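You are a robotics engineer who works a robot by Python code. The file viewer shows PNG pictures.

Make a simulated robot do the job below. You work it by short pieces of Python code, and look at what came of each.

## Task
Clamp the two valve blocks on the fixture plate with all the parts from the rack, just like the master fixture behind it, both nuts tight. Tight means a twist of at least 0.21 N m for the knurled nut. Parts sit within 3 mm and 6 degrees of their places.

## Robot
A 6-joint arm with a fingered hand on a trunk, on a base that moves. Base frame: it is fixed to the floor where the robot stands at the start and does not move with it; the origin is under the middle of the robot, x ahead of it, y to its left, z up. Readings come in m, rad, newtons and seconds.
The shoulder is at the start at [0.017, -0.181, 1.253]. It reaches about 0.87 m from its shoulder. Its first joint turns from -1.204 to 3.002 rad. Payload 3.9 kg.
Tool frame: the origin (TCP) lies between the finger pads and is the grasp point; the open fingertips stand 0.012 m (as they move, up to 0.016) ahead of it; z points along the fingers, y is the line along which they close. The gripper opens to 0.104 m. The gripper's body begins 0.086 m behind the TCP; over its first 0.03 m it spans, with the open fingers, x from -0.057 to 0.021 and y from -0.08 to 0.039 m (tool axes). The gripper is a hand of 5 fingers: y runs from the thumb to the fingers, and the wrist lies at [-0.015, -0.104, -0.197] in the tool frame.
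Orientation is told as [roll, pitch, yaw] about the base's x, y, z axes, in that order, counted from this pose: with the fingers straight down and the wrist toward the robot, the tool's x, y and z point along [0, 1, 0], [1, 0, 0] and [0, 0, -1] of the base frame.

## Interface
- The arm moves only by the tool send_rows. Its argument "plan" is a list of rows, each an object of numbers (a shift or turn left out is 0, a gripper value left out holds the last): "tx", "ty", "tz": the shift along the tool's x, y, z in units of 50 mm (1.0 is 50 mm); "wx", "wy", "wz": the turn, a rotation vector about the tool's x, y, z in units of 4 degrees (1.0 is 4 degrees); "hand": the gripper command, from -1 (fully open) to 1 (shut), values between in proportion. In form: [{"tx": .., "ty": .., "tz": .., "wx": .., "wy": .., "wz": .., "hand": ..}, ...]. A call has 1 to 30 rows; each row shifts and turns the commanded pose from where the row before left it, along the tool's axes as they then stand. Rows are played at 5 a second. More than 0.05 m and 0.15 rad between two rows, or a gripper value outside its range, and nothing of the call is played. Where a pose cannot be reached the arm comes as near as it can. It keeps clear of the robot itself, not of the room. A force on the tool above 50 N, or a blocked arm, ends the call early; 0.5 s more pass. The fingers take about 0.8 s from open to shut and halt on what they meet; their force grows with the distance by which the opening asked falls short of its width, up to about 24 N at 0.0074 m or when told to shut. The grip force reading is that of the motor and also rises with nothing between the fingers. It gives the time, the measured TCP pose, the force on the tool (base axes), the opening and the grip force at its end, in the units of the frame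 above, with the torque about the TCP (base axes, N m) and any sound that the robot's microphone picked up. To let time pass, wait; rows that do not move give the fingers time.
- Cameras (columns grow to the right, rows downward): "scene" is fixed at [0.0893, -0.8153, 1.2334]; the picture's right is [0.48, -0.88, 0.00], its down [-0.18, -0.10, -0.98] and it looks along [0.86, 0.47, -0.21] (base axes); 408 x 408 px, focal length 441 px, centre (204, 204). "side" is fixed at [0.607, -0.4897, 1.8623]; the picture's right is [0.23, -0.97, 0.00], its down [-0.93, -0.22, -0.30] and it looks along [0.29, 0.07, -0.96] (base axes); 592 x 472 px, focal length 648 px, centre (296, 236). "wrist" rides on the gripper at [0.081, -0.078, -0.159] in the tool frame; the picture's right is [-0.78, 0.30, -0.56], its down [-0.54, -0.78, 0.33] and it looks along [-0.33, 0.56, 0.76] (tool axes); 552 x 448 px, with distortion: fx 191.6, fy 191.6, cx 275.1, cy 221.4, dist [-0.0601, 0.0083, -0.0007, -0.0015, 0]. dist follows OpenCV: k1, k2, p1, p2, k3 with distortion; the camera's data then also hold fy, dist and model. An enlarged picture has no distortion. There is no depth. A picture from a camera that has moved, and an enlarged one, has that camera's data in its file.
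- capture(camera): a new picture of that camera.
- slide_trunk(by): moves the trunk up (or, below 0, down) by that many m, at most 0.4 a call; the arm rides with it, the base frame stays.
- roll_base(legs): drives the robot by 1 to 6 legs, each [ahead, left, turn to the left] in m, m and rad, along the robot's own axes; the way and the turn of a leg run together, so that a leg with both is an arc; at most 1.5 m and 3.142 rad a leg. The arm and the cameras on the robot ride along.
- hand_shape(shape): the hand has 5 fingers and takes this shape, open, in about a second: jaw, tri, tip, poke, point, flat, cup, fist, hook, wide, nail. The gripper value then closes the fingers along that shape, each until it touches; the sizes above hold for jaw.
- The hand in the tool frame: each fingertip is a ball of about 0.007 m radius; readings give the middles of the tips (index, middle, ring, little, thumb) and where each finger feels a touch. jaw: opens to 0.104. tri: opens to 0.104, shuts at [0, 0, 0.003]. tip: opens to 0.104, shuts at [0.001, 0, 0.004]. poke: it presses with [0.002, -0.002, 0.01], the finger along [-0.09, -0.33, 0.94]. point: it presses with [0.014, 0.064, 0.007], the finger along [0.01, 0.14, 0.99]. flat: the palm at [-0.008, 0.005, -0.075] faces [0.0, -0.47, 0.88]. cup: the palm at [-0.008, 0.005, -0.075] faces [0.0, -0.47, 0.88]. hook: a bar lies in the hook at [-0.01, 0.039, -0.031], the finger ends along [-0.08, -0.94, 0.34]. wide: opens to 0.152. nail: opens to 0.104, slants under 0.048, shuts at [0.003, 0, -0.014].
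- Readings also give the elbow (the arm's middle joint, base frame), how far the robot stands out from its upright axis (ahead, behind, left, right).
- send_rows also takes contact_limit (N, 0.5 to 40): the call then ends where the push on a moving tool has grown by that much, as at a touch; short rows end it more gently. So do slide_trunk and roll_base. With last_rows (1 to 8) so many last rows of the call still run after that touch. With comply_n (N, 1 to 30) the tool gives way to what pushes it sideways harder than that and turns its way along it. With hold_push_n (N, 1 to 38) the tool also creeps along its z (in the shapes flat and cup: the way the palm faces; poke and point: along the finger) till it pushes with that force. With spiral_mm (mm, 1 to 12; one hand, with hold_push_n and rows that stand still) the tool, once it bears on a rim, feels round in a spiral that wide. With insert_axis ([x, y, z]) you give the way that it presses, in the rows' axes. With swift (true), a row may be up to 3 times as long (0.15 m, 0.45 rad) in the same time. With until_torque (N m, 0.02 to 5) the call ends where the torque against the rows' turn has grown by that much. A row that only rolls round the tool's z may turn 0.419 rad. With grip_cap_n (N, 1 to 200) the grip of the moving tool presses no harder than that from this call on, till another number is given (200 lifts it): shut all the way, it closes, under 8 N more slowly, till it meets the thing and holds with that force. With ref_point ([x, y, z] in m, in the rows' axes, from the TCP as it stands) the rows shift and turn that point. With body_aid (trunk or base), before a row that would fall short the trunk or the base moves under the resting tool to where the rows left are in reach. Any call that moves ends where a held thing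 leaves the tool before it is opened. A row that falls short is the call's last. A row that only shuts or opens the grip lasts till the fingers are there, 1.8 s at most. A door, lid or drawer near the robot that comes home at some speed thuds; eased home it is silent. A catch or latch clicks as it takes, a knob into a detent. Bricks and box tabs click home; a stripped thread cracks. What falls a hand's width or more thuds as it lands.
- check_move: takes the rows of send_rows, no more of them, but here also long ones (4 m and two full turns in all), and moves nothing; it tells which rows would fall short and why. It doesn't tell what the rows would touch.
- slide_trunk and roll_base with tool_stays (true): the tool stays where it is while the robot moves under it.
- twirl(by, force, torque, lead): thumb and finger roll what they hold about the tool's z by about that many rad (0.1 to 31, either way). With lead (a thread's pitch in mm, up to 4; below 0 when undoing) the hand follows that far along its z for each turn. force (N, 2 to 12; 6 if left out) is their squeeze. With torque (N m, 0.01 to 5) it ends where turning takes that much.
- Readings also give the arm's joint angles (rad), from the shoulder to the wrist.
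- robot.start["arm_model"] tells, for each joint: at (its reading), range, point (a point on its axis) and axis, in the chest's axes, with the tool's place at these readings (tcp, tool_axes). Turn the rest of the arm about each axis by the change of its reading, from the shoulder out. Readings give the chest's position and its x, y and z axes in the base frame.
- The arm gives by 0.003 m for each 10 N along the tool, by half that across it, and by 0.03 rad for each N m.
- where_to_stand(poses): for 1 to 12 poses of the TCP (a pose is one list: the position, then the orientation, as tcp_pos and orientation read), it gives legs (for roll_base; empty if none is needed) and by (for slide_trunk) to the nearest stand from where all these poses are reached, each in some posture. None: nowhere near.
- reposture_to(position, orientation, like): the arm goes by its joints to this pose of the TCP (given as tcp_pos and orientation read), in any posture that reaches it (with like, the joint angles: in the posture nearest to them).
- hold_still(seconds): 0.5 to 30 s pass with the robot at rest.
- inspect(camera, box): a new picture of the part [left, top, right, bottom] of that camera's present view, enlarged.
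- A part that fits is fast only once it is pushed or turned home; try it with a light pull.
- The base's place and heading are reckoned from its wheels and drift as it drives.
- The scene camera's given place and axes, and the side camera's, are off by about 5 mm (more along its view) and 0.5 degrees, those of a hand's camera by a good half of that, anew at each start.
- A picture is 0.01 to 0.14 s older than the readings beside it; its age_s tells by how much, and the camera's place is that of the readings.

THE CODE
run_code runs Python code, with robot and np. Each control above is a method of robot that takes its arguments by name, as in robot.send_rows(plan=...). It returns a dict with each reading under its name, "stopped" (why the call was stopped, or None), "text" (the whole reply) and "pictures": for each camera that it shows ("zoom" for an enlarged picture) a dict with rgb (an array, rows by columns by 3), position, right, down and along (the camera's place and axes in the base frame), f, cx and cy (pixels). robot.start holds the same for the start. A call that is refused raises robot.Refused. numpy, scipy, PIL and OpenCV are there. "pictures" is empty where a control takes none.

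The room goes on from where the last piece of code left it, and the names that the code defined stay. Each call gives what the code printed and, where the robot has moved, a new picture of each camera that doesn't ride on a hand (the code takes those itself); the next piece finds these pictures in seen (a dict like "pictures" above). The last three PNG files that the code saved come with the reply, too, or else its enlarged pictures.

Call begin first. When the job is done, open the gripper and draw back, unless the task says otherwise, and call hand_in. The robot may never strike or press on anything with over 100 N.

Request:
begin()

```text
The code runs in /workdir/runs/start0.
clock: 0.0
tcp_pos: [0.4467, -0.3943, 1.066]
orientation: [0.002, 0.002, 0.0]
wrist_force: [0.5, -0.2, 0.4]
moment: [-0.02, 0.01, -0.03]
opening: 0.1035
grasp_force: 0.0
shape: jaw
fingertips: [[0.0065, 0.0578, 0.0032], [-0.0112, 0.059, 0.0044], [-0.0286, 0.0587, -0.0002], [-0.0435, 0.0564, -0.0191], [-0.0002, -0.0589, 0.0024]]
joint angles: [0.054, 1.463, 0.0, 2.201, 1.1, -1.141, 0.698]
elbow: [0.0464, -0.5104, 1.2192]
trunk travel left (down, up): [-0.357, 0.1]
robot x, y, heading: [-0.0008, 0.0014, 0.001]
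stands out: [0.523, 0.314, 0.291, 0.586]
chest position: [-0.0226, -0.0036, 1.253]
chest axes: [[0.9996, 0.0001, -0.0283], [0.0, 1.0, 0.0039], [0.0283, -0.0039, 0.9996]]
at 0 s; pictures: scene, side
```

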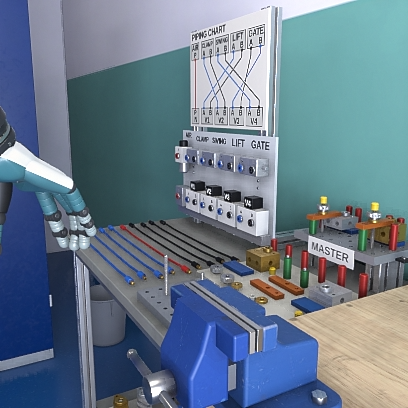

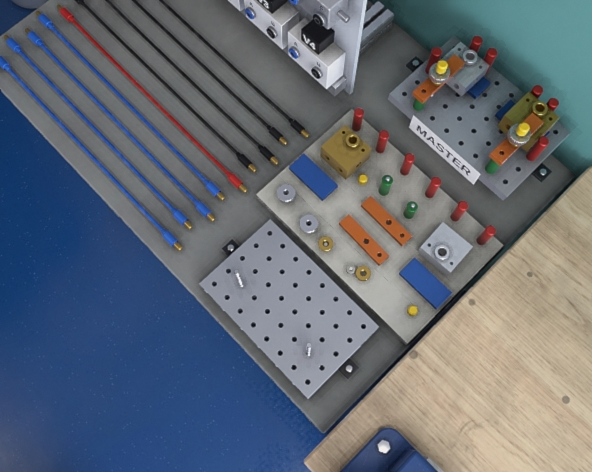

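```python
print(robot.start.keys())
for k,v in robot.start.items():
    if k not in('pictures','text'): print(k,v)
for c,p in robot.start['pictures'].items():
    print(c,{k:v for k,v in p.items() if k!='rgb'})
from PIL import Image
def save(p,name):
    Image.fromarray(np.asarray(p['rgb']).astype(np.uint8)).save(name)
a=robot.inspect(camera='side',box=[380,20,580,210]); save(a['pictures']['zoom'],'a.png')
print(a['text'])
b=robot.inspect(camera='side',box=[250,100,510,350]); save(b['pictures']['zoom'],'b.png')
c=robot.inspect(camera='side',box=[190,210,390,410]); save(c['pictures']['zoom'],'c.png')
print({k:(v if k!='rgb' else v.shape) for k,v in c['pictures']['zoom'].items()})
```

```text
dict_keys(['stopped', 'text', 'clock', 'tcp_pos', 'orientation', 'wrist_force', 'moment', 'opening', 'grasp_force', 'shape', 'fingertips', 'joint angles', 'elbow', 'trunk travel left (down, up)', 'robot x, y, heading', 'stands out', 'chest position', 'chest axes', 'pictures', 'arm_model'])
stopped None
clock 0.0
tcp_pos [0.4467, -0.3943, 1.066]
orientation [0.002, 0.002, 0.0]
wrist_force [0.5, -0.2, 0.4]
moment [-0.02, 0.01, -0.03]
opening 0.1035
grasp_force 0.0
shape jaw
fingertips [[0.0065, 0.0578, 0.0032], [-0.0112, 0.059, 0.0044], [-0.0286, 0.0587, -0.0002], [-0.0435, 0.0564, -0.0191], [-0.0002, -0.0589, 0.0024]]
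joint angles [0.054, 1.463, 0.0, 2.201, 1.1, -1.141, 0.698]
elbow [0.0464, -0.5104, 1.2192]
trunk travel left (down, up) [-0.357, 0.1]
robot x, y, heading [-0.0008, 0.0014, 0.001]
stands out [0.523, 0.314, 0.291, 0.586]
chest position [-0.0226, -0.0036, 1.253]
chest axes [[0.9996, 0.0001, -0.0283], [0.0, 1.0, 0.0039], [0.0283, -0.0039, 0.9996]]
arm_model {'at': [0.05411, 1.46328, 0.0, 2.20034, 1.09886, -1.14092, 0.69848], 'range': [[-1.15192, 2.96706], [-0.40143, 2.56563], [0.0, 0.0], [0.03491, 2.51327], [-2.86234, 2.86234], [-2.00713, 2.00713], [-3.00197, 3.00197]], 'point': [[0.0395, -0.1067, 0.0015], [0.0395, -0.1764, 0.0018], [0.0401, -0.2752, -0.0085], [0.0712, -0.5056, -0.0308], [0.1669, -0.4728, -0.0222], [0.3636, -0.3992, 0.0244], [0.3979, -0.3994, -0.0185]], 'axis': [[-0.0001, -1.0, 0.0039], [-0.9985, -0.0001, -0.0543], [0.0, 0.0, 0.0], [-0.054, -0.1034, 0.9932], [0.8037, 0.5857, 0.1047], [0.5032, -0.763, 0.4057], [0.6237, -0.0044, -0.7817]], 'slides': [False, False, False, False, False, False, False], 'tcp': [0.4734, -0.3853, -0.1699], 'tool_axes': [[-0.0006, 1.0, -0.0061], [0.9996, 0.0008, 0.0276], [0.0276, -0.0061, -0.9996]]}
scene {'position': array([ 0.0893, -0.8153,  1.2334]), 'right': array([ 0.4784, -0.8781,  0.    ]), 'down': array([-0.1833, -0.0999, -0.978 ]), 'along': array([ 0.8588,  0.4679, -0.2087]), 'f': 441.3, 'cx': 204.0, 'cy': 204.0, 'age_s': 0.029}
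wrist {'position': array([ 0.3682, -0.3123,  1.2256]), 'right': array([ 0.2974, -0.778 ,  0.5534]), 'down': array([-0.7771, -0.534 , -0.3331]), 'along': array([ 0.5547, -0.331 , -0.7634]), 'f': 191.6, 'cx': 275.1, 'cy': 221.4, 'fy': 191.6, 'dist': array([-0.0601,  0.0083, -0.0007, -0.0015,  0.    ]), 'model': 'radial', 'age_s': 0.036}
side {'position': array([ 0.607 , -0.4897,  1.8623]), 'right': array([ 0.2311, -0.9729,  0.    ]), 'down': array([-0.9294, -0.2208, -0.2956]), 'along': array([ 0.2876,  0.0683, -0.9553]), 'f': 648.4, 'cx': 296.0, 'cy': 236.0, 'age_s': 0.034}
2.48 times; it has an f, cx and cy of its own
{'position': array([ 0.607 , -0.4897,  1.8623]), 'right': array([ 0.2311, -0.9729,  0.    ]), 'down': array([-0.9294, -0.2208, -0.2956]), 'along': array([ 0.2876,  0.0683, -0.9553]), 'f': 1530.2, 'cx': 310.2, 'cy': 61.4, 'age_s': 0.034, 'rgb': (472, 592, 3)}
at 0 s; pictures: a.png, b.png, c.png
```

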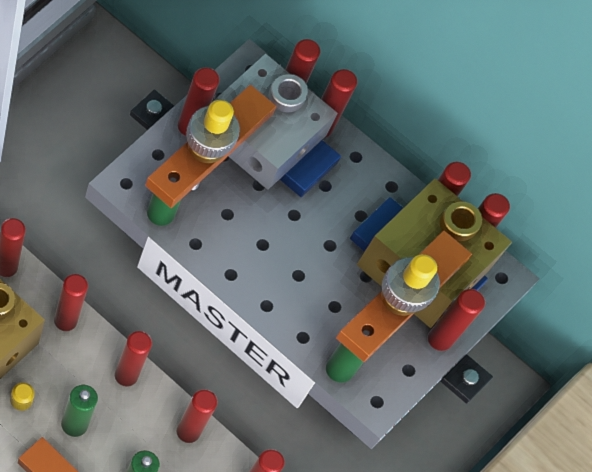

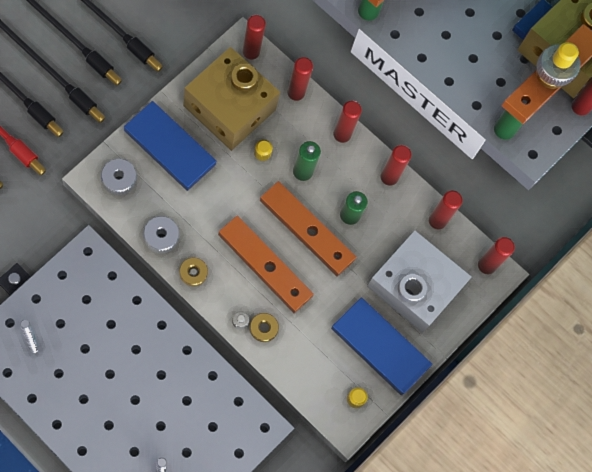

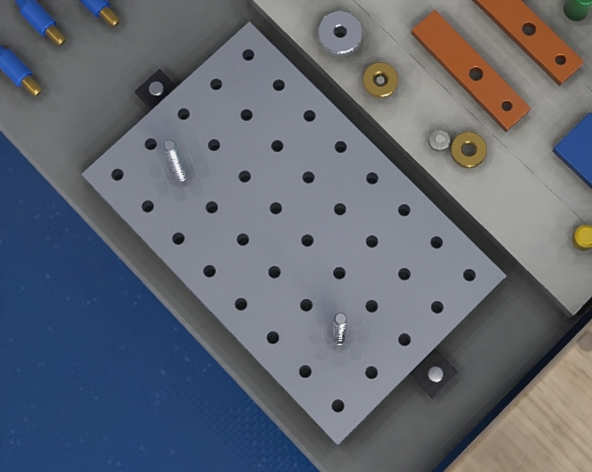

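```python
def zoom(cam,box,name,scale=1):
    a=robot.inspect(camera=cam,box=box); p=a['pictures']['zoom']
    im=Image.fromarray(np.asarray(p['rgb']).astype(np.uint8))
    if scale!=1: im=im.resize((int(im.width*scale),int(im.height*scale)),Image.LANCZOS)
    im.save(name); return p
z1=zoom('side',[400,30,500,120],'a.png',2)
z2=zoom('side',[470,80,570,180],'b.png',2)
z3=zoom('scene',[290,180,408,310],'c.png',2.4)
```

```text
at 0 s; pictures: a.png, b.png, c.png
```

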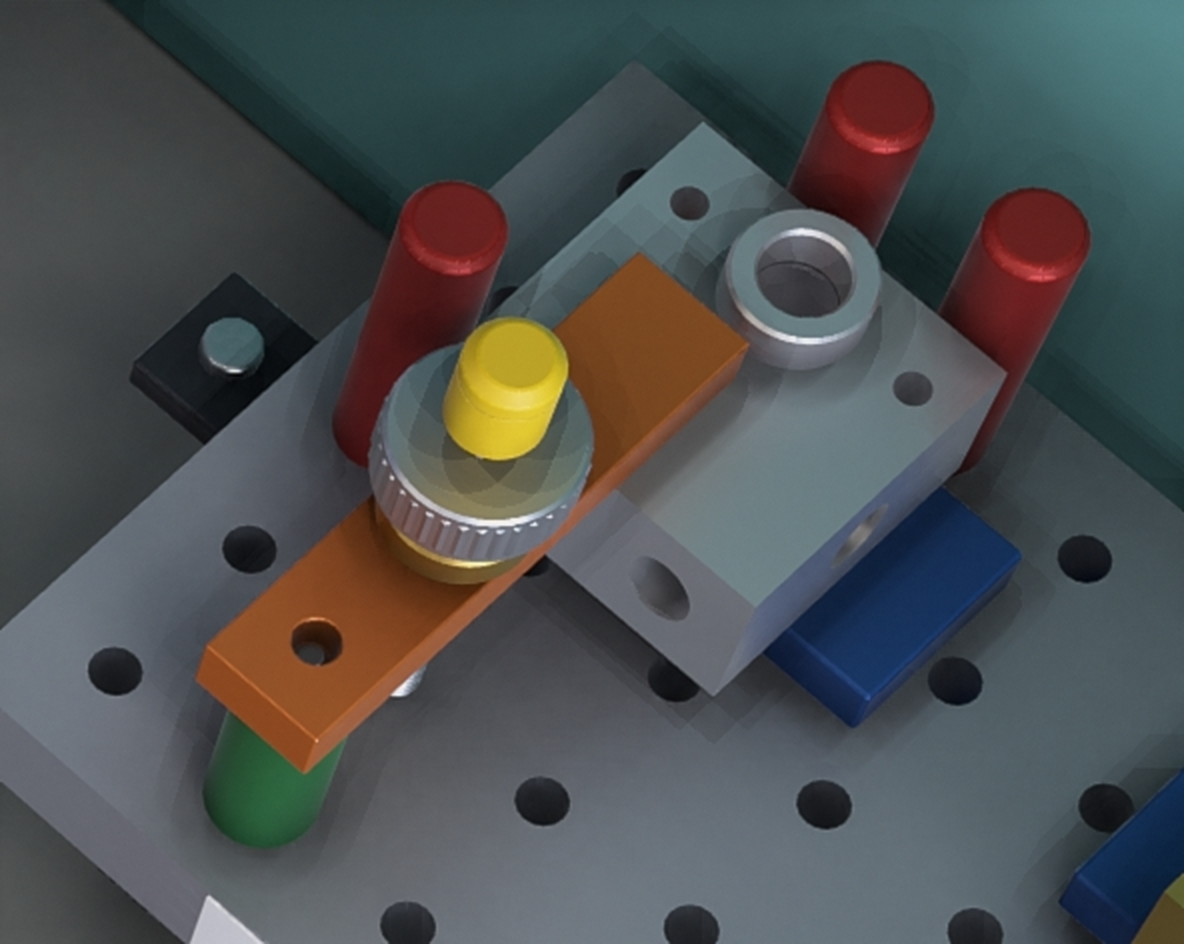

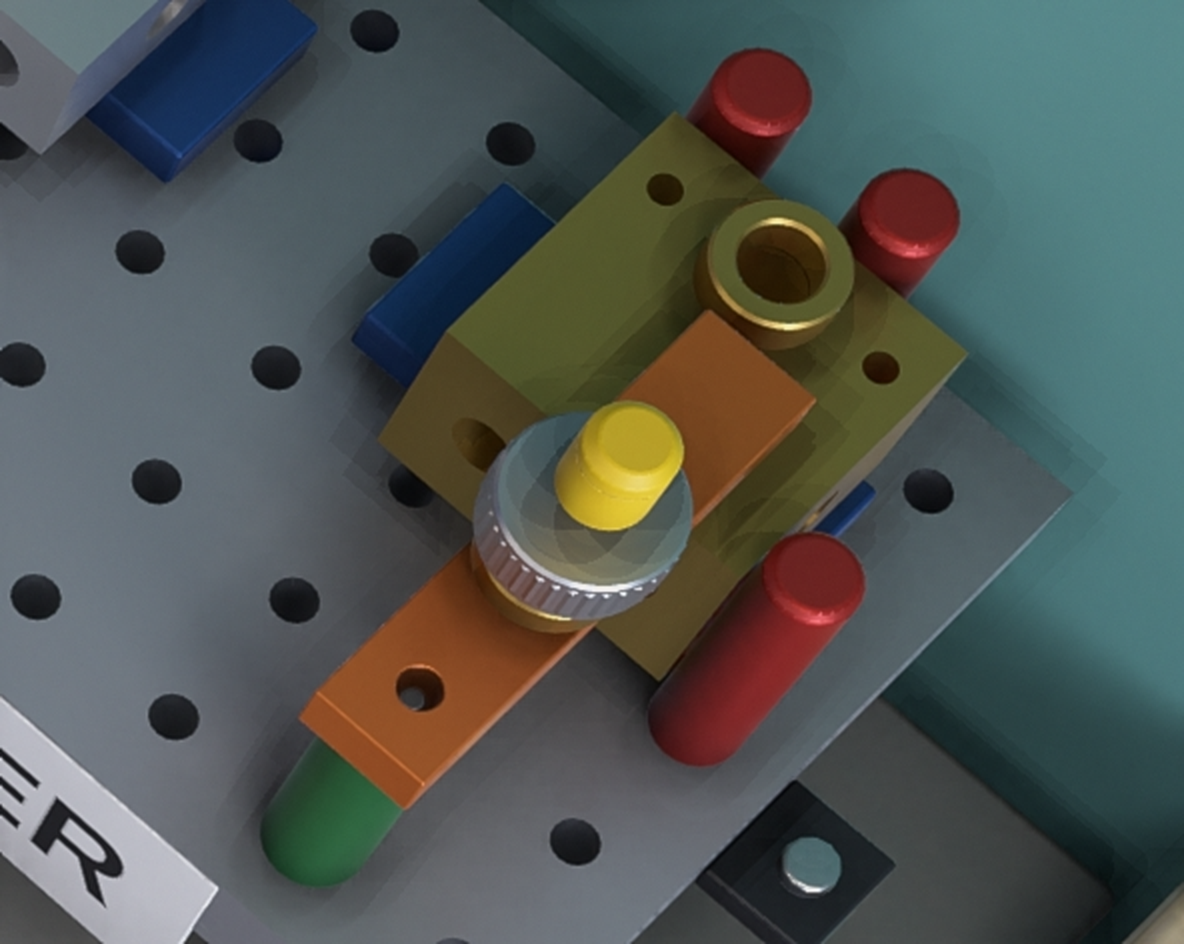

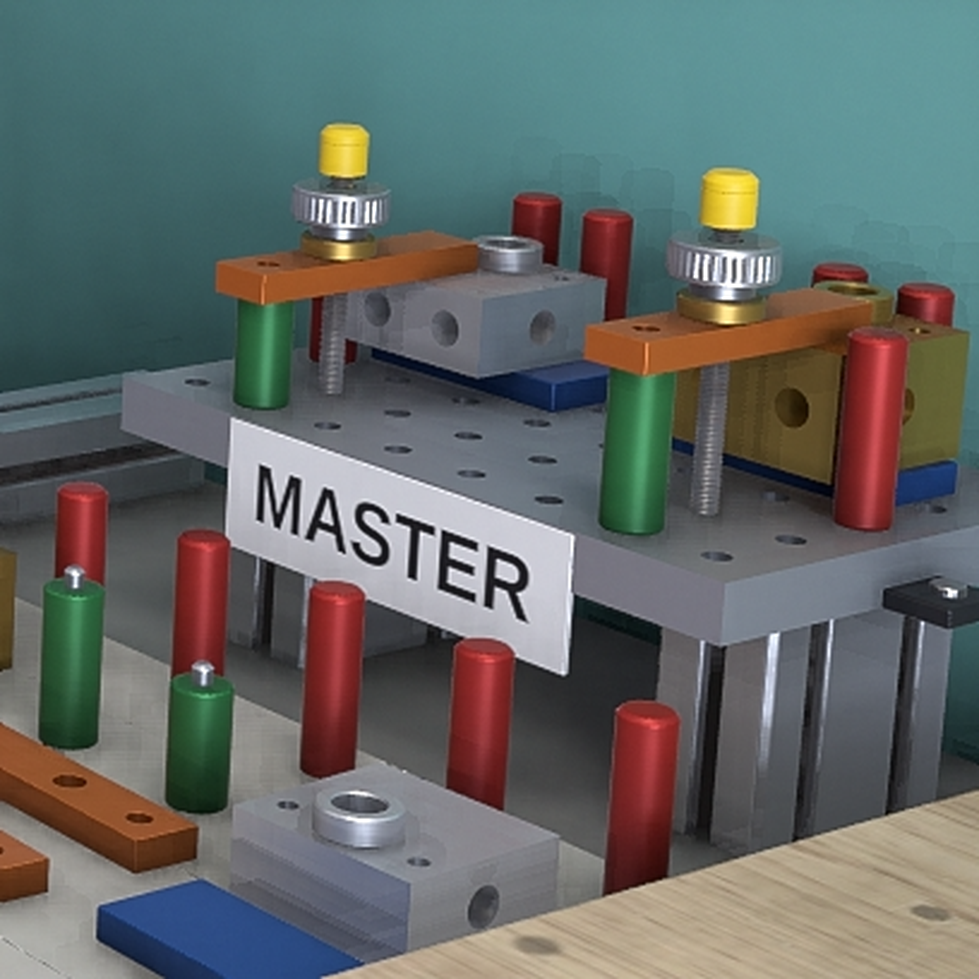

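```python
z4=zoom('side',[270,170,390,290],'a.png',2)
z5=zoom('scene',[130,230,260,340],'b.png',2.4)
z6=zoom('scene',[225,225,365,345],'c.png',2.4)
```

```text
at 0 s; pictures: a.png, b.png, c.png
```

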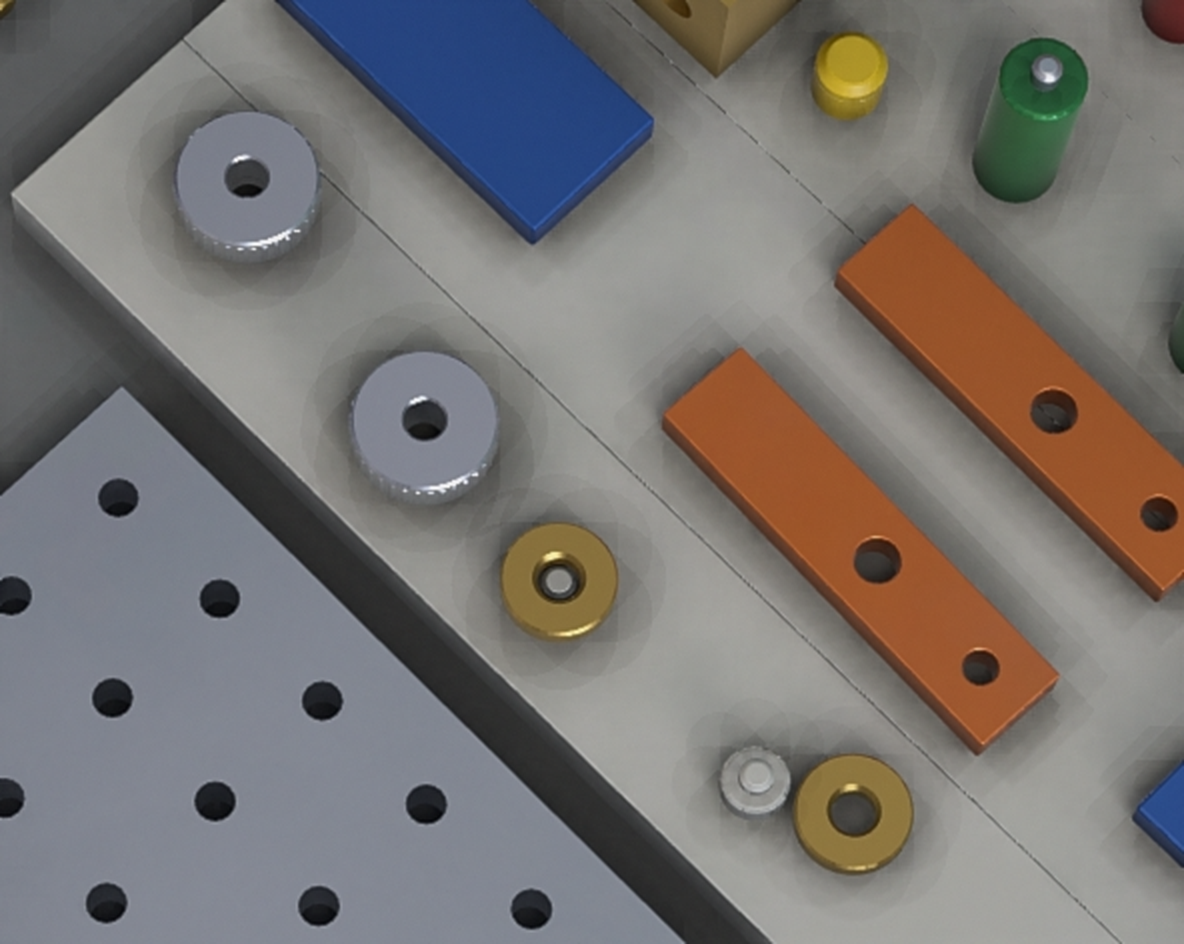

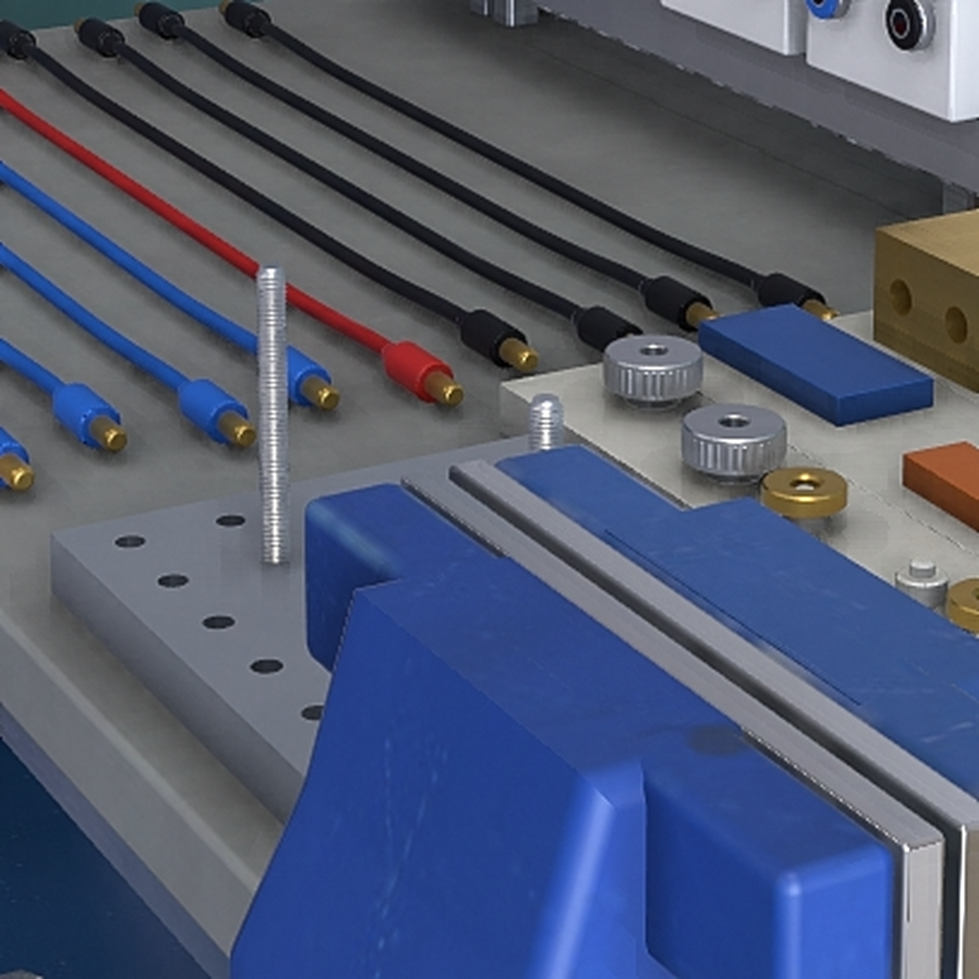

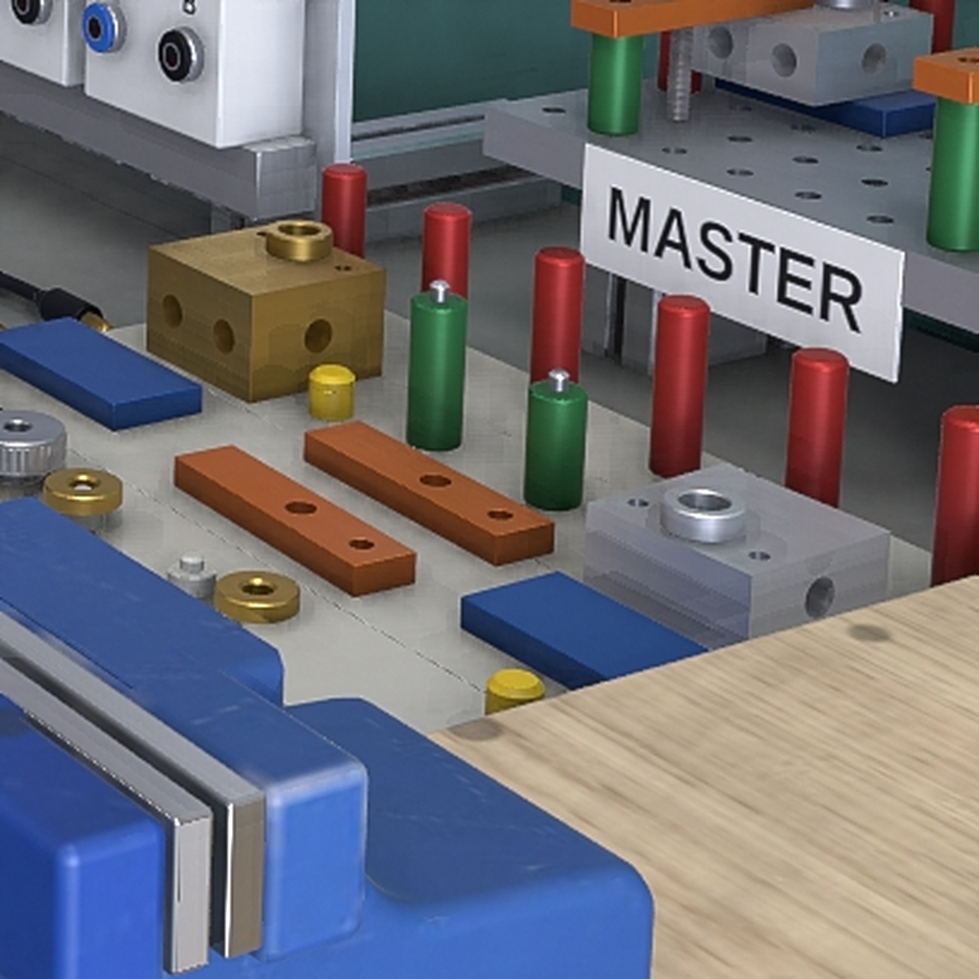

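```python
import cv2, json
def ray(p,u,v,scale=1):
    u=(u+0.5)/scale-0.5 if scale!=1 else u; v=(v+0.5)/scale-0.5 if scale!=1 else v
    fy=p.get('fy',p['f'])
    if 'dist' in p and p['dist'] is not None:
        K=np.array([[p['f'],0,p['cx']],[0,fy,p['cy']],[0,0,1.]])
        x,y=cv2.undistortPointsIter(np.array([[[u,v]]],float),K,np.array(p['dist']),None,None,(3,100,1e-10))[0,0]
    else: x=(u-p['cx'])/p['f']; y=(v-p['cy'])/fy
    d=np.array(p['along'])+x*np.array(p['right'])+y*np.array(p['down'])
    return np.array(p['position'],float),d/np.linalg.norm(d)
def onz(p,u,v,z,scale=1):
    o,d=ray(p,u,v,scale); return o+d*(z-o[2])/d[2]
def tri(rays):
    A=np.zeros((3,3));b=np.zeros(3)
    for o,d in rays:
        M=np.eye(3)-np.outer(d,d);A+=M;b+=M@o
    x=np.linalg.solve(A,b)
    return x,[float(np.linalg.norm((np.eye(3)-np.outer(d,d))@(x-o))) for o,d in rays]
def proj(p,X,scale=1):
    X=np.atleast_2d(X)-np.array(p['position'])
    x=X@np.array(p['right'])/(X@np.array(p['along']));y=X@np.array(p['down'])/(X@np.array(p['along']))
    if 'dist' in p and p['dist'] is not None:
        k1,k2,p1,p2,k3=p['dist'];r2=x*x+y*y;g=1+k1*r2+k2*r2**2+k3*r2**3
        x,y=x*g+2*p1*x*y+p2*(r2+2*x*x),y*g+p1*(r2+2*y*y)+2*p2*x*y
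    uv=np.c_[x*p['f']+p['cx'],y*p.get('fy',p['f'])+p['cy']]
    return (uv+0.5)*scale-0.5
np.set_printoptions(precision=4,suppress=True,linewidth=150)
pc=c['pictures']['zoom']
print('plate corner',tri([ray(pc,83,175),ray(z5,52,533,2.4)]))
print('hole00',tri([ray(pc,118,175),ray(z5,129,541,2.4)]))
print('stud1 top',tri([ray(pc,169,145),ray(z5,271,268,2.4)]))
print('stud2 top',tri([ray(pc,340,319),ray(z5,545,398,2.4)]))
print('nut1 top',tri([ray(z4,247,176,2),ray(z5,653,350,2.4)]))
print('nut2 top',tri([ray(z4,424,418,2),ray(z5,734,421,2.4)]))
print('washer1 top',tri([ray(z4,559,577,2),ray(z5,804,484,2.4)]))
print('washer2 top',tri([ray(z4,854,810,2),ray(z6,257,587,2.4)]))
print('strap hole',tri([ray(z4,877,559,2),ray(z6,301,507,2.4)]))
print('green tall tip',tri([ray(z4,1047,67,2),ray(z6,439,284,2.4)]))
print('rack corner',tri([ray(z4,13,193,2),ray(z5,500,382,2.4)]))
print('master cap1',tri([ray(z1,517,354,2),ray(z3,345,126,2.4)]))
print('master cap2',tri([ray(z2,638,438,2),ray(z3,730,172,2.4)]))
print('master hole00',tri([ray(z1,115,671,2),ray(z3,197,382,2.4)]))
w=robot.capture(camera='wrist'); save(w['pictures']['wrist'],'a.png')
```

```text
plate corner (array([ 0.7909, -0.2816,  0.8608]), [0.008464185929611085, 0.00846418592961111])
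hole00 (array([ 0.7962, -0.3043,  0.8611]), [0.008629316800564606, 0.008629316800564689])
stud1 top (array([ 0.8064, -0.3453,  0.9444]), [0.007693978829173743, 0.007693978829173809])
stud2 top (array([ 0.7256, -0.4729,  0.9579]), [0.006759225278808456, 0.006759225278808379])
nut1 top (array([ 0.9686, -0.3791,  0.8753]), [0.008170548718591212, 0.00817054871859109])
nut2 top (array([ 0.926 , -0.427 ,  0.8755]), [0.007719401064836563, 0.007719401064836631])
washer1 top (array([ 0.9007, -0.461 ,  0.8717]), [0.0076616834015988495, 0.007661683401598729])
washer2 top (array([ 0.869 , -0.5295,  0.8655]), [0.007132158680746579, 0.007132158680746617])
strap hole (array([ 0.9204, -0.5234,  0.8697]), [0.00706910707421408, 0.00706910707421406])
green tall tip (array([ 1.015 , -0.5338,  0.9137]), [0.0073143040155368415, 0.007314304015536874])
rack corner (array([ 0.9592, -0.3302,  0.859 ]), [0.00862337318181324, 0.008623373181813153])
master cap1 (array([ 1.1626, -0.5718,  1.0275]), [0.00706419395191121, 0.007064193951911221])
master cap2 (array([ 1.0827, -0.6992,  1.04  ]), [0.00631481003653136, 0.006314810036531811])
master hole00 (array([ 1.1536, -0.5304,  0.9379]), [0.007606802605658696, 0.007606802605658811])
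at 0 s; pictures: a.png
```

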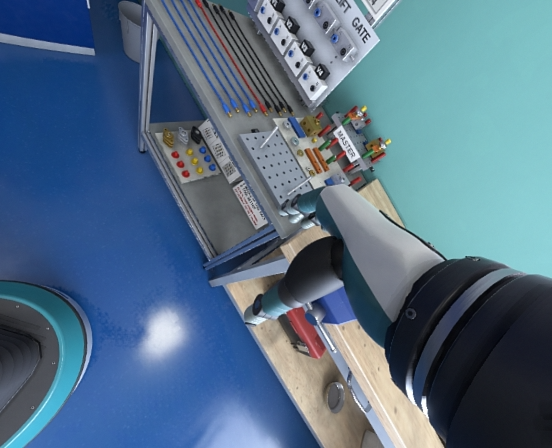

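```python
zz=zoom('wrist',[185,105,295,235],'a.png',2)
zz2=zoom('wrist',[230,90,400,230],'b.png',2)
im=Image.fromarray(robot.capture(camera='scene')['pictures']['scene']['rgb']).resize((1020,1020),Image.LANCZOS); im.save('c.png')
```

```text
at 0 s; pictures: a.png, b.png, c.png
```

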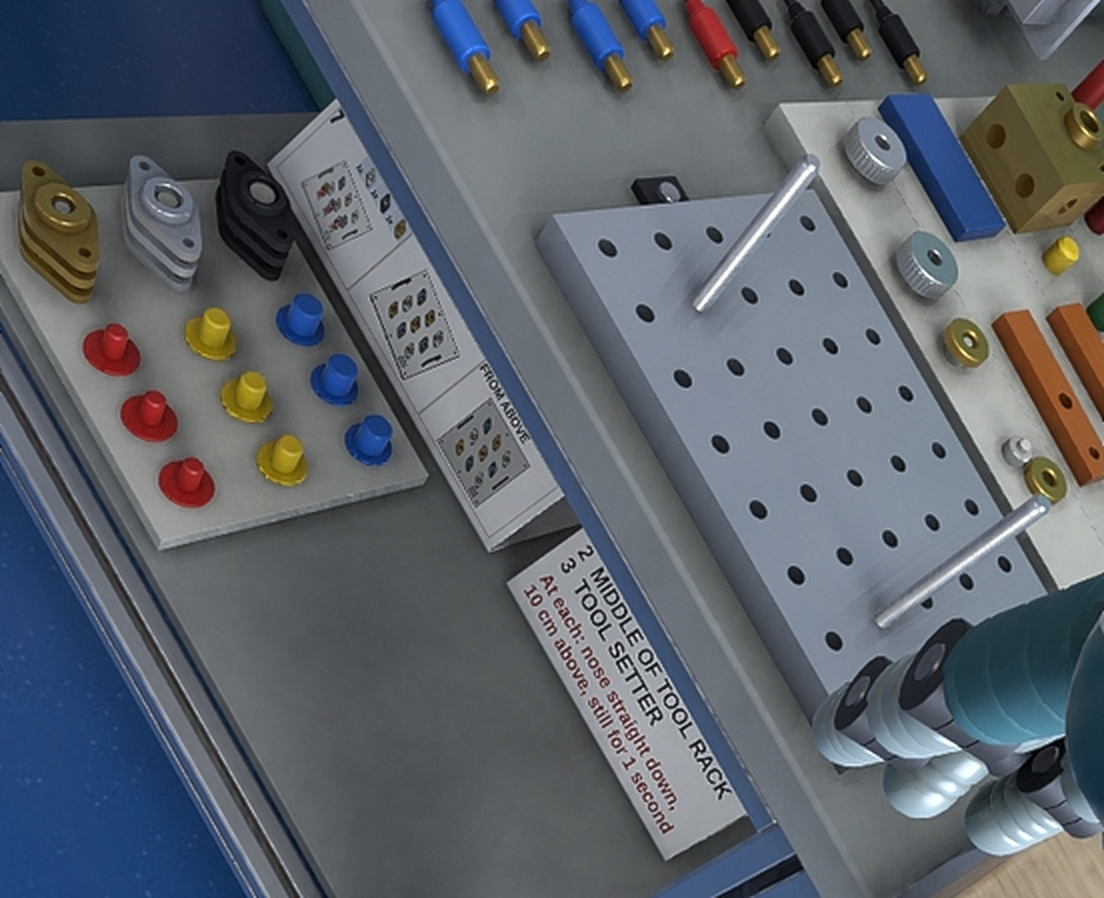

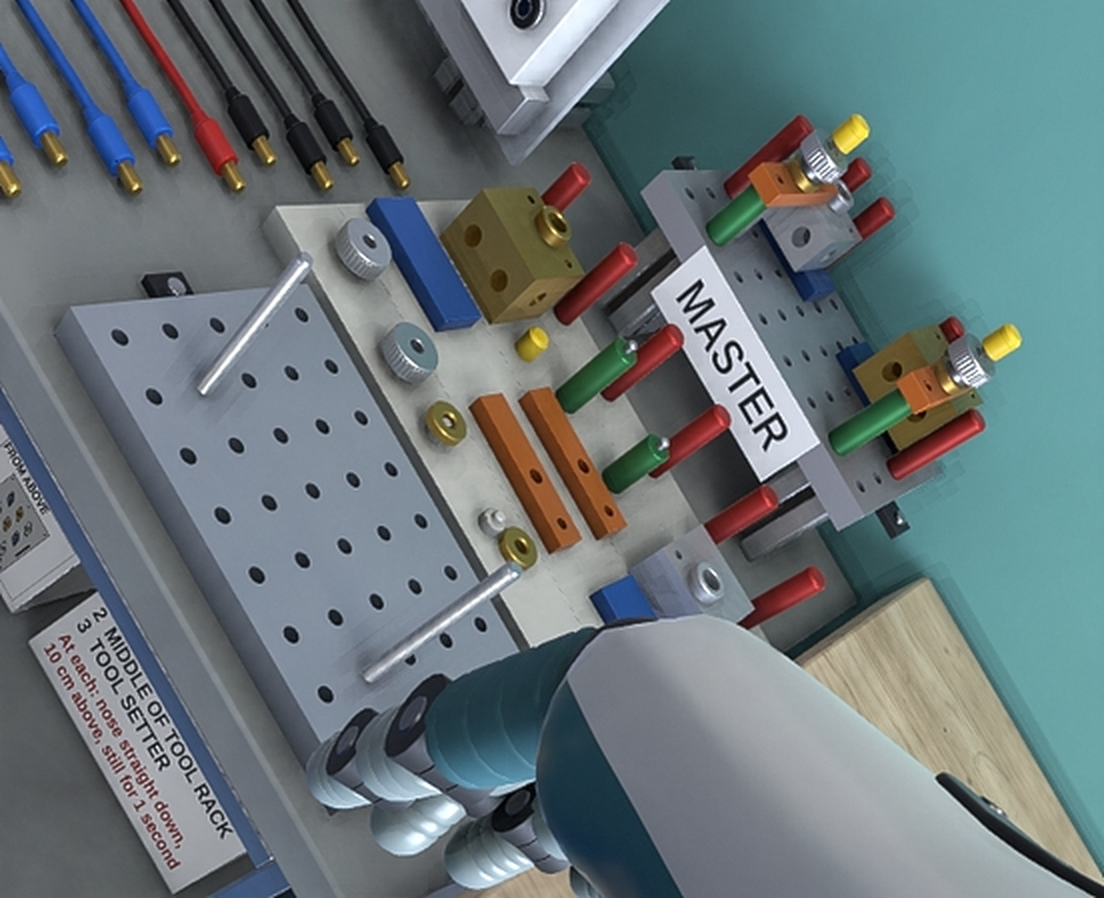

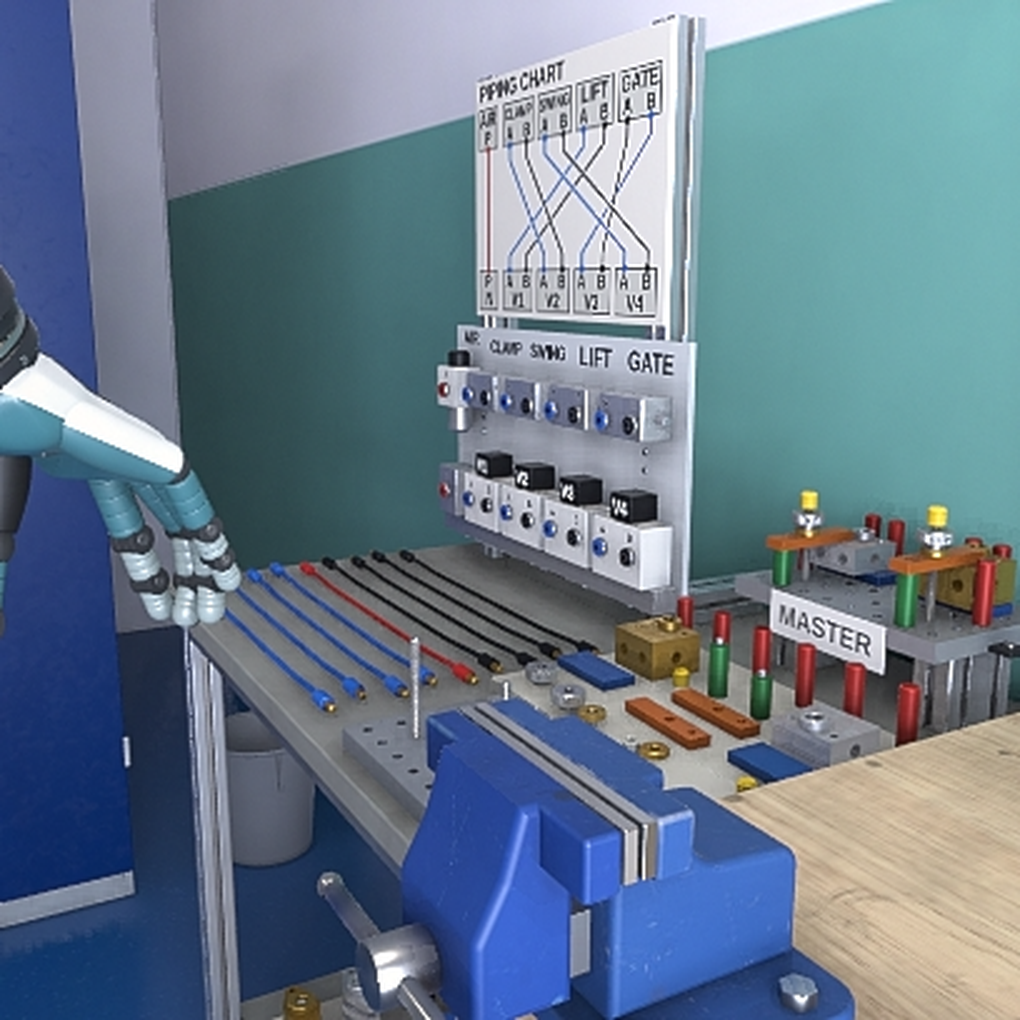

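```python
S=robot.start['pictures']['side']; SC=robot.start['pictures']['scene']; W0=robot.start['pictures']['wrist']
for nm,uv in dict(h00=(118,175),h70=(338,406),h04=(248,55),h74=(469,275)).items():
    print(nm,onz(pc,*uv,0.861))
print('hole00 side+wrist',tri([ray(pc,118,175),ray(zz2,119,337,2)]))
print('hole70 side+wrist',tri([ray(pc,338,406),ray(zz2,325,694,2)]))
print('hole04 side+wrist',tri([ray(pc,248,55),ray(zz2,301,314,2)]))
print('hole00 scene+wrist',tri([ray(z5,129,541,2.4),ray(zz2,119,337,2)]))
print('bolt',tri([ray(S,384,446),ray(SC,799,985,2.5)]))
for nm,uv in dict(a=(305,462),b=(409,350),c=(591,167)).items():
    print(nm,onz(S,*uv,0.90))
print(tri([ray(S,414,354),ray(z6,479,731,2.4)]),tri([ray(S,472,302),ray(z6,870,633,2.4)]))
print(tri([ray(S,591,167),ray(zz2,923,577,2)]))
from PIL import ImageDraw
im=Image.fromarray(W0['rgb']).resize((1380,1120),Image.LANCZOS); im.save('a.png')
zz3=zoom('wrist',[180,200,400,400],'b.png',2)
```

```text
h00 [ 0.8012 -0.3113  0.861 ]
h70 [ 0.6878 -0.4888  0.861 ]
h04 [ 0.9031 -0.3755  0.861 ]
h74 [ 0.7897 -0.5535  0.861 ]
hole00 side+wrist (array([ 0.8007, -0.3084,  0.8678]), [0.0041175412819691665, 0.004117541281969183])
hole70 side+wrist (array([ 0.6949, -0.4723,  0.8703]), [0.018225529668234132, 0.018225529668234066])
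hole04 side+wrist (array([ 0.902 , -0.3723,  0.8685]), [0.004214756068903825, 0.004214756068903635])
hole00 scene+wrist (array([ 0.7911, -0.3025,  0.8687]), [0.0067911993556501, 0.006791199355650278])
bolt (array([ 0.6358, -0.6583,  0.8408]), [0.03851406847729632, 0.03851406847729686])
a [ 0.5769 -0.5099  0.9   ]
b [ 0.7641 -0.6235  0.9   ]
c [ 1.1191 -0.8551  0.9   ]
(array([ 0.7587, -0.6269,  0.8932]), [0.00616016014474853, 0.006160160144748716]) (array([ 0.8562, -0.6983,  0.8945]), [0.005862419795131905, 0.005862419795132092])
(array([ 1.124 , -0.8517,  0.8968]), [0.005651843797442258, 0.005651843797442149])
at 0 s; pictures: a.png, b.png
```

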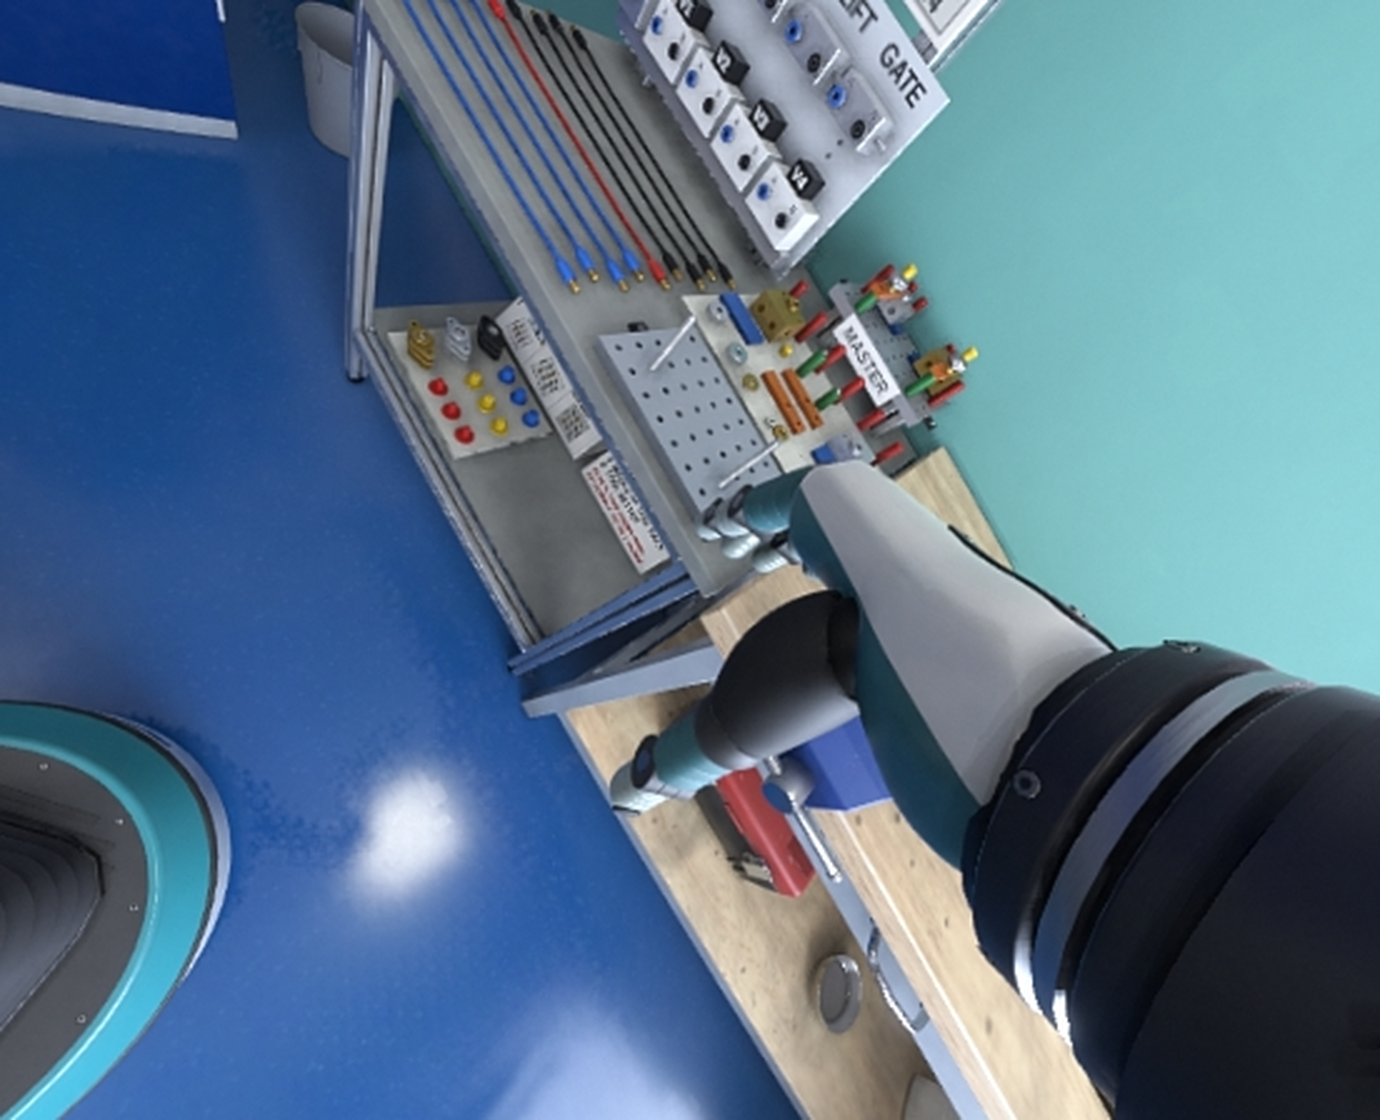

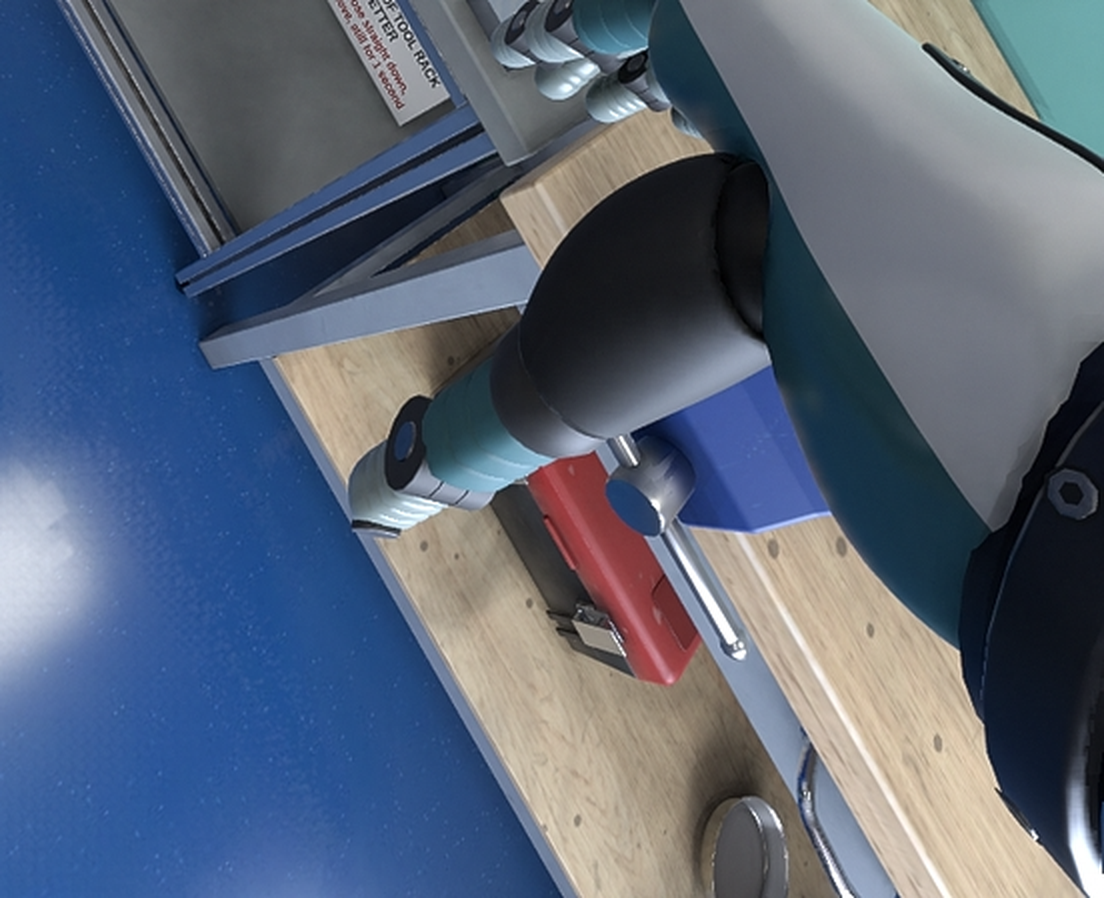

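```python
import time
from scipy.spatial.transform import Rotation as Rot
from scipy.optimize import least_squares
AM=robot.start['arm_model']
R0=np.array([[0,1,0],[1,0,0],[0,0,-1.]]).T   # columns = tool axes
def ori2R(o): return Rot.from_euler('xyz',o).as_matrix()@R0
def R2ori(R): return Rot.from_matrix(R@R0.T).as_euler('xyz')
def fk(q):
    R=np.eye(3);t=np.zeros(3);pts=[]
    for i in range(7):
        ax=np.array(AM['axis'][i]);p=np.array(AM['point'][i])
        pts.append(R@p+t)
        if np.linalg.norm(ax)<.5: continue
        Ri=Rot.from_rotvec(ax/np.linalg.norm(ax)*(q[i]-AM['at'][i])).as_matrix()
        t=R@(p-Ri@p)+t;R=R@Ri
    return R@np.array(AM['tcp'])+t,R@np.array(AM['tool_axes']).T,pts
idx=[0,1,3,4,5,6]
lo=np.array([AM['range'][i][0] for i in idx]);hi=np.array([AM['range'][i][1] for i in idx])
def ik(pc_,Rc,q0):
    def f(x):
        q=np.zeros(7);q[idx]=x;p,R,_=fk(q)
        return np.r_[(p-pc_)*5,Rot.from_matrix(R@Rc.T).as_rotvec()]
    s=least_squares(f,np.clip(np.array(q0)[idx],lo+1e-3,hi-1e-3),bounds=(lo,hi),max_nfev=40)
    q=np.zeros(7);q[idx]=s.x
    return q,np.linalg.norm(s.fun)
# scan in the robot frame (chest upright)
for (x,y) in [(0.45,-0.05),(0.45,-0.2),(0.55,0.1),(0.55,-0.05),(0.55,-0.2),(0.55,-0.35),(0.65,-0.05),(0.65,-0.2),(0.65,-0.35)]:
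  for dz in (-0.37,-0.25):
    out=[]
    pc_=np.array([x+0.0226,y,dz])
    q0,e=ik(pc_,ori2R([0,0,0.3]),AM['at'])
    res={}
    for sgn in (1,-1):
        q=q0
        for yaw in range(15,sgn*200,sgn*15):
            q,e=ik(pc_,ori2R([0,0,np.radians(yaw)]),q)
            if e>2e-3: break
            res[yaw]=q
    print(x,y,dz,(min(res),max(res)) if res else None, q0.round(2))
```

```text
0.45 -0.05 -0.37 None [ 0.18 -0.4   0.    1.97 -0.07 -1.57 -0.39]
0.45 -0.05 -0.25 None [ 0.44 -0.4   0.    2.1  -0.07 -1.97 -0.31]
0.45 -0.2 -0.37 (-105, 90) [ 0.12  0.04  0.    2.09  0.21 -1.59 -0.22]
0.45 -0.2 -0.25 (-30, 60) [ 0.37  0.05  0.    2.25  0.25 -1.98 -0.13]
0.55 0.1 -0.37 None [ 0.62 -0.4   0.    1.21  0.08 -1.34 -0.2 ]
0.55 0.1 -0.25 None [ 0.8  -0.4   0.    1.34  0.12 -1.66 -0.1 ]
0.55 -0.05 -0.37 None [ 0.41 -0.4   0.    1.6  -0.2  -1.39 -0.29]
0.55 -0.05 -0.25 None [ 0.62 -0.4   0.    1.72 -0.18 -1.73 -0.26]
0.55 -0.2 -0.37 (-120, 105) [ 0.4   0.02  0.    1.71  0.21 -1.48 -0.25]
0.55 -0.2 -0.25 (-90, 60) [ 0.59  0.03  0.    1.84  0.22 -1.8  -0.19]
0.55 -0.35 -0.37 (-135, 90) [ 0.4   0.45  0.    1.58  0.64 -1.36 -0.28]
0.55 -0.35 -0.25 (-90, 75) [ 0.56  0.53  0.    1.73  0.71 -1.63 -0.15]
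0.65 -0.05 -0.37 (-15, 60) [ 0.72 -0.29  0.    1.1  -0.12 -1.2  -0.17]
0.65 -0.05 -0.25 (0, 75) [ 0.86 -0.32  0.    1.26 -0.13 -1.49 -0.16]
0.65 -0.2 -0.37 (-75, 60) [ 0.71  0.02  0.    1.19  0.21 -1.28 -0.3 ]
0.65 -0.2 -0.25 (-90, 75) [ 0.84  0.02  0.    1.35  0.2  -1.57 -0.24]
0.65 -0.35 -0.37 (-75, 30) [ 0.8   0.31  0.    0.97  0.52 -1.22 -0.49]
0.65 -0.35 -0.25 (-90, 45) [ 0.91  0.34  0.    1.16  0.51 -1.5  -0.39]
at 0 s; pictures: none, as the robot has not moved
```

```python
TH=np.radians(-32.4)
U=np.array([np.sin(TH),-np.cos(TH),0]);V=np.array([np.cos(TH),np.sin(TH),0]);O=np.array([0.798,-0.306,0.0])
def toW(p): p=np.array(p)-O; return np.array([p@U,p@V,p[2]])
def toB(u,v,z): return O+u*U+v*V+np.array([0,0,z])
hub,e=tri([ray(SC,375,970,2.5),ray(zz3,636,505,2)]);print('hub',hub,toW(hub),e)
print('bench corner',toW(onz(S,305,462,0.895)),toW(onz(S,591,167,0.895)))
print('table corner',toW(onz(S,323,432,0.845)), toW(onz(S,0,88,0.845)))
print('vise base',toW(onz(S,390,430,0.91)),toW(onz(S,340,470,0.91)),toW(onz(S,440,470,0.91)))
for z in (1.0,1.03,1.06):
    print(z,[toW(onz(SC,*uv,z,2.5)) for uv in [(430,715),(520,700),(690,815),(615,850)]])
print('robot',toW([0,0,0]))
for nm,uv in dict(pin1=(360,112),pin6=(490,231),cap2=(413,310),nut1=(286,192)).items(): print(nm,toW(onz(S,*uv,0.9 if 'pin' in nm else 0.875)))
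print('board',toW(onz(S,352,97,0.9)))
```

```text
hub [ 0.4352 -0.5647  0.9452] [ 0.4129 -0.1677  0.9452] [0.005169463412972265, 0.005169463412972298]
bench corner [ 0.2908 -0.0776  0.895 ] [0.2918 0.5686 0.895 ]
table corner [ 0.281  -0.0291  0.845 ] [-0.5291 -0.027   0.845 ]
vise base [0.3433 0.0382 0.91  ] [ 0.3315 -0.05    0.91  ] [0.428  0.0491 0.91  ]
1.0 [array([ 0.2966, -0.0909,  1.    ]), array([ 0.3015, -0.0376,  1.    ]), array([ 0.4555, -0.0383,  1.    ]), array([ 0.4646, -0.0845,  1.    ])]
1.03 [array([ 0.3626, -0.1211,  1.03  ]), array([ 0.3668, -0.0746,  1.03  ]), array([ 0.5011, -0.0753,  1.03  ]), array([ 0.509 , -0.1155,  1.03  ])]
1.06 [array([ 0.4285, -0.1512,  1.06  ]), array([ 0.4321, -0.1116,  1.06  ]), array([ 0.5466, -0.1122,  1.06  ]), array([ 0.5534, -0.1465,  1.06  ])]
robot [ 0.1692 -0.8377  0.    ]
pin1 [-0.0357  0.3701  0.9   ]
pin6 [0.249 0.367 0.9  ]
cap2 [0.2497 0.1962 0.875 ]
nut1 [-0.0265  0.191   0.875 ]
board [-0.0643  0.3806  0.9   ]
at 0 s; pictures: none, as the robot has not moved
```

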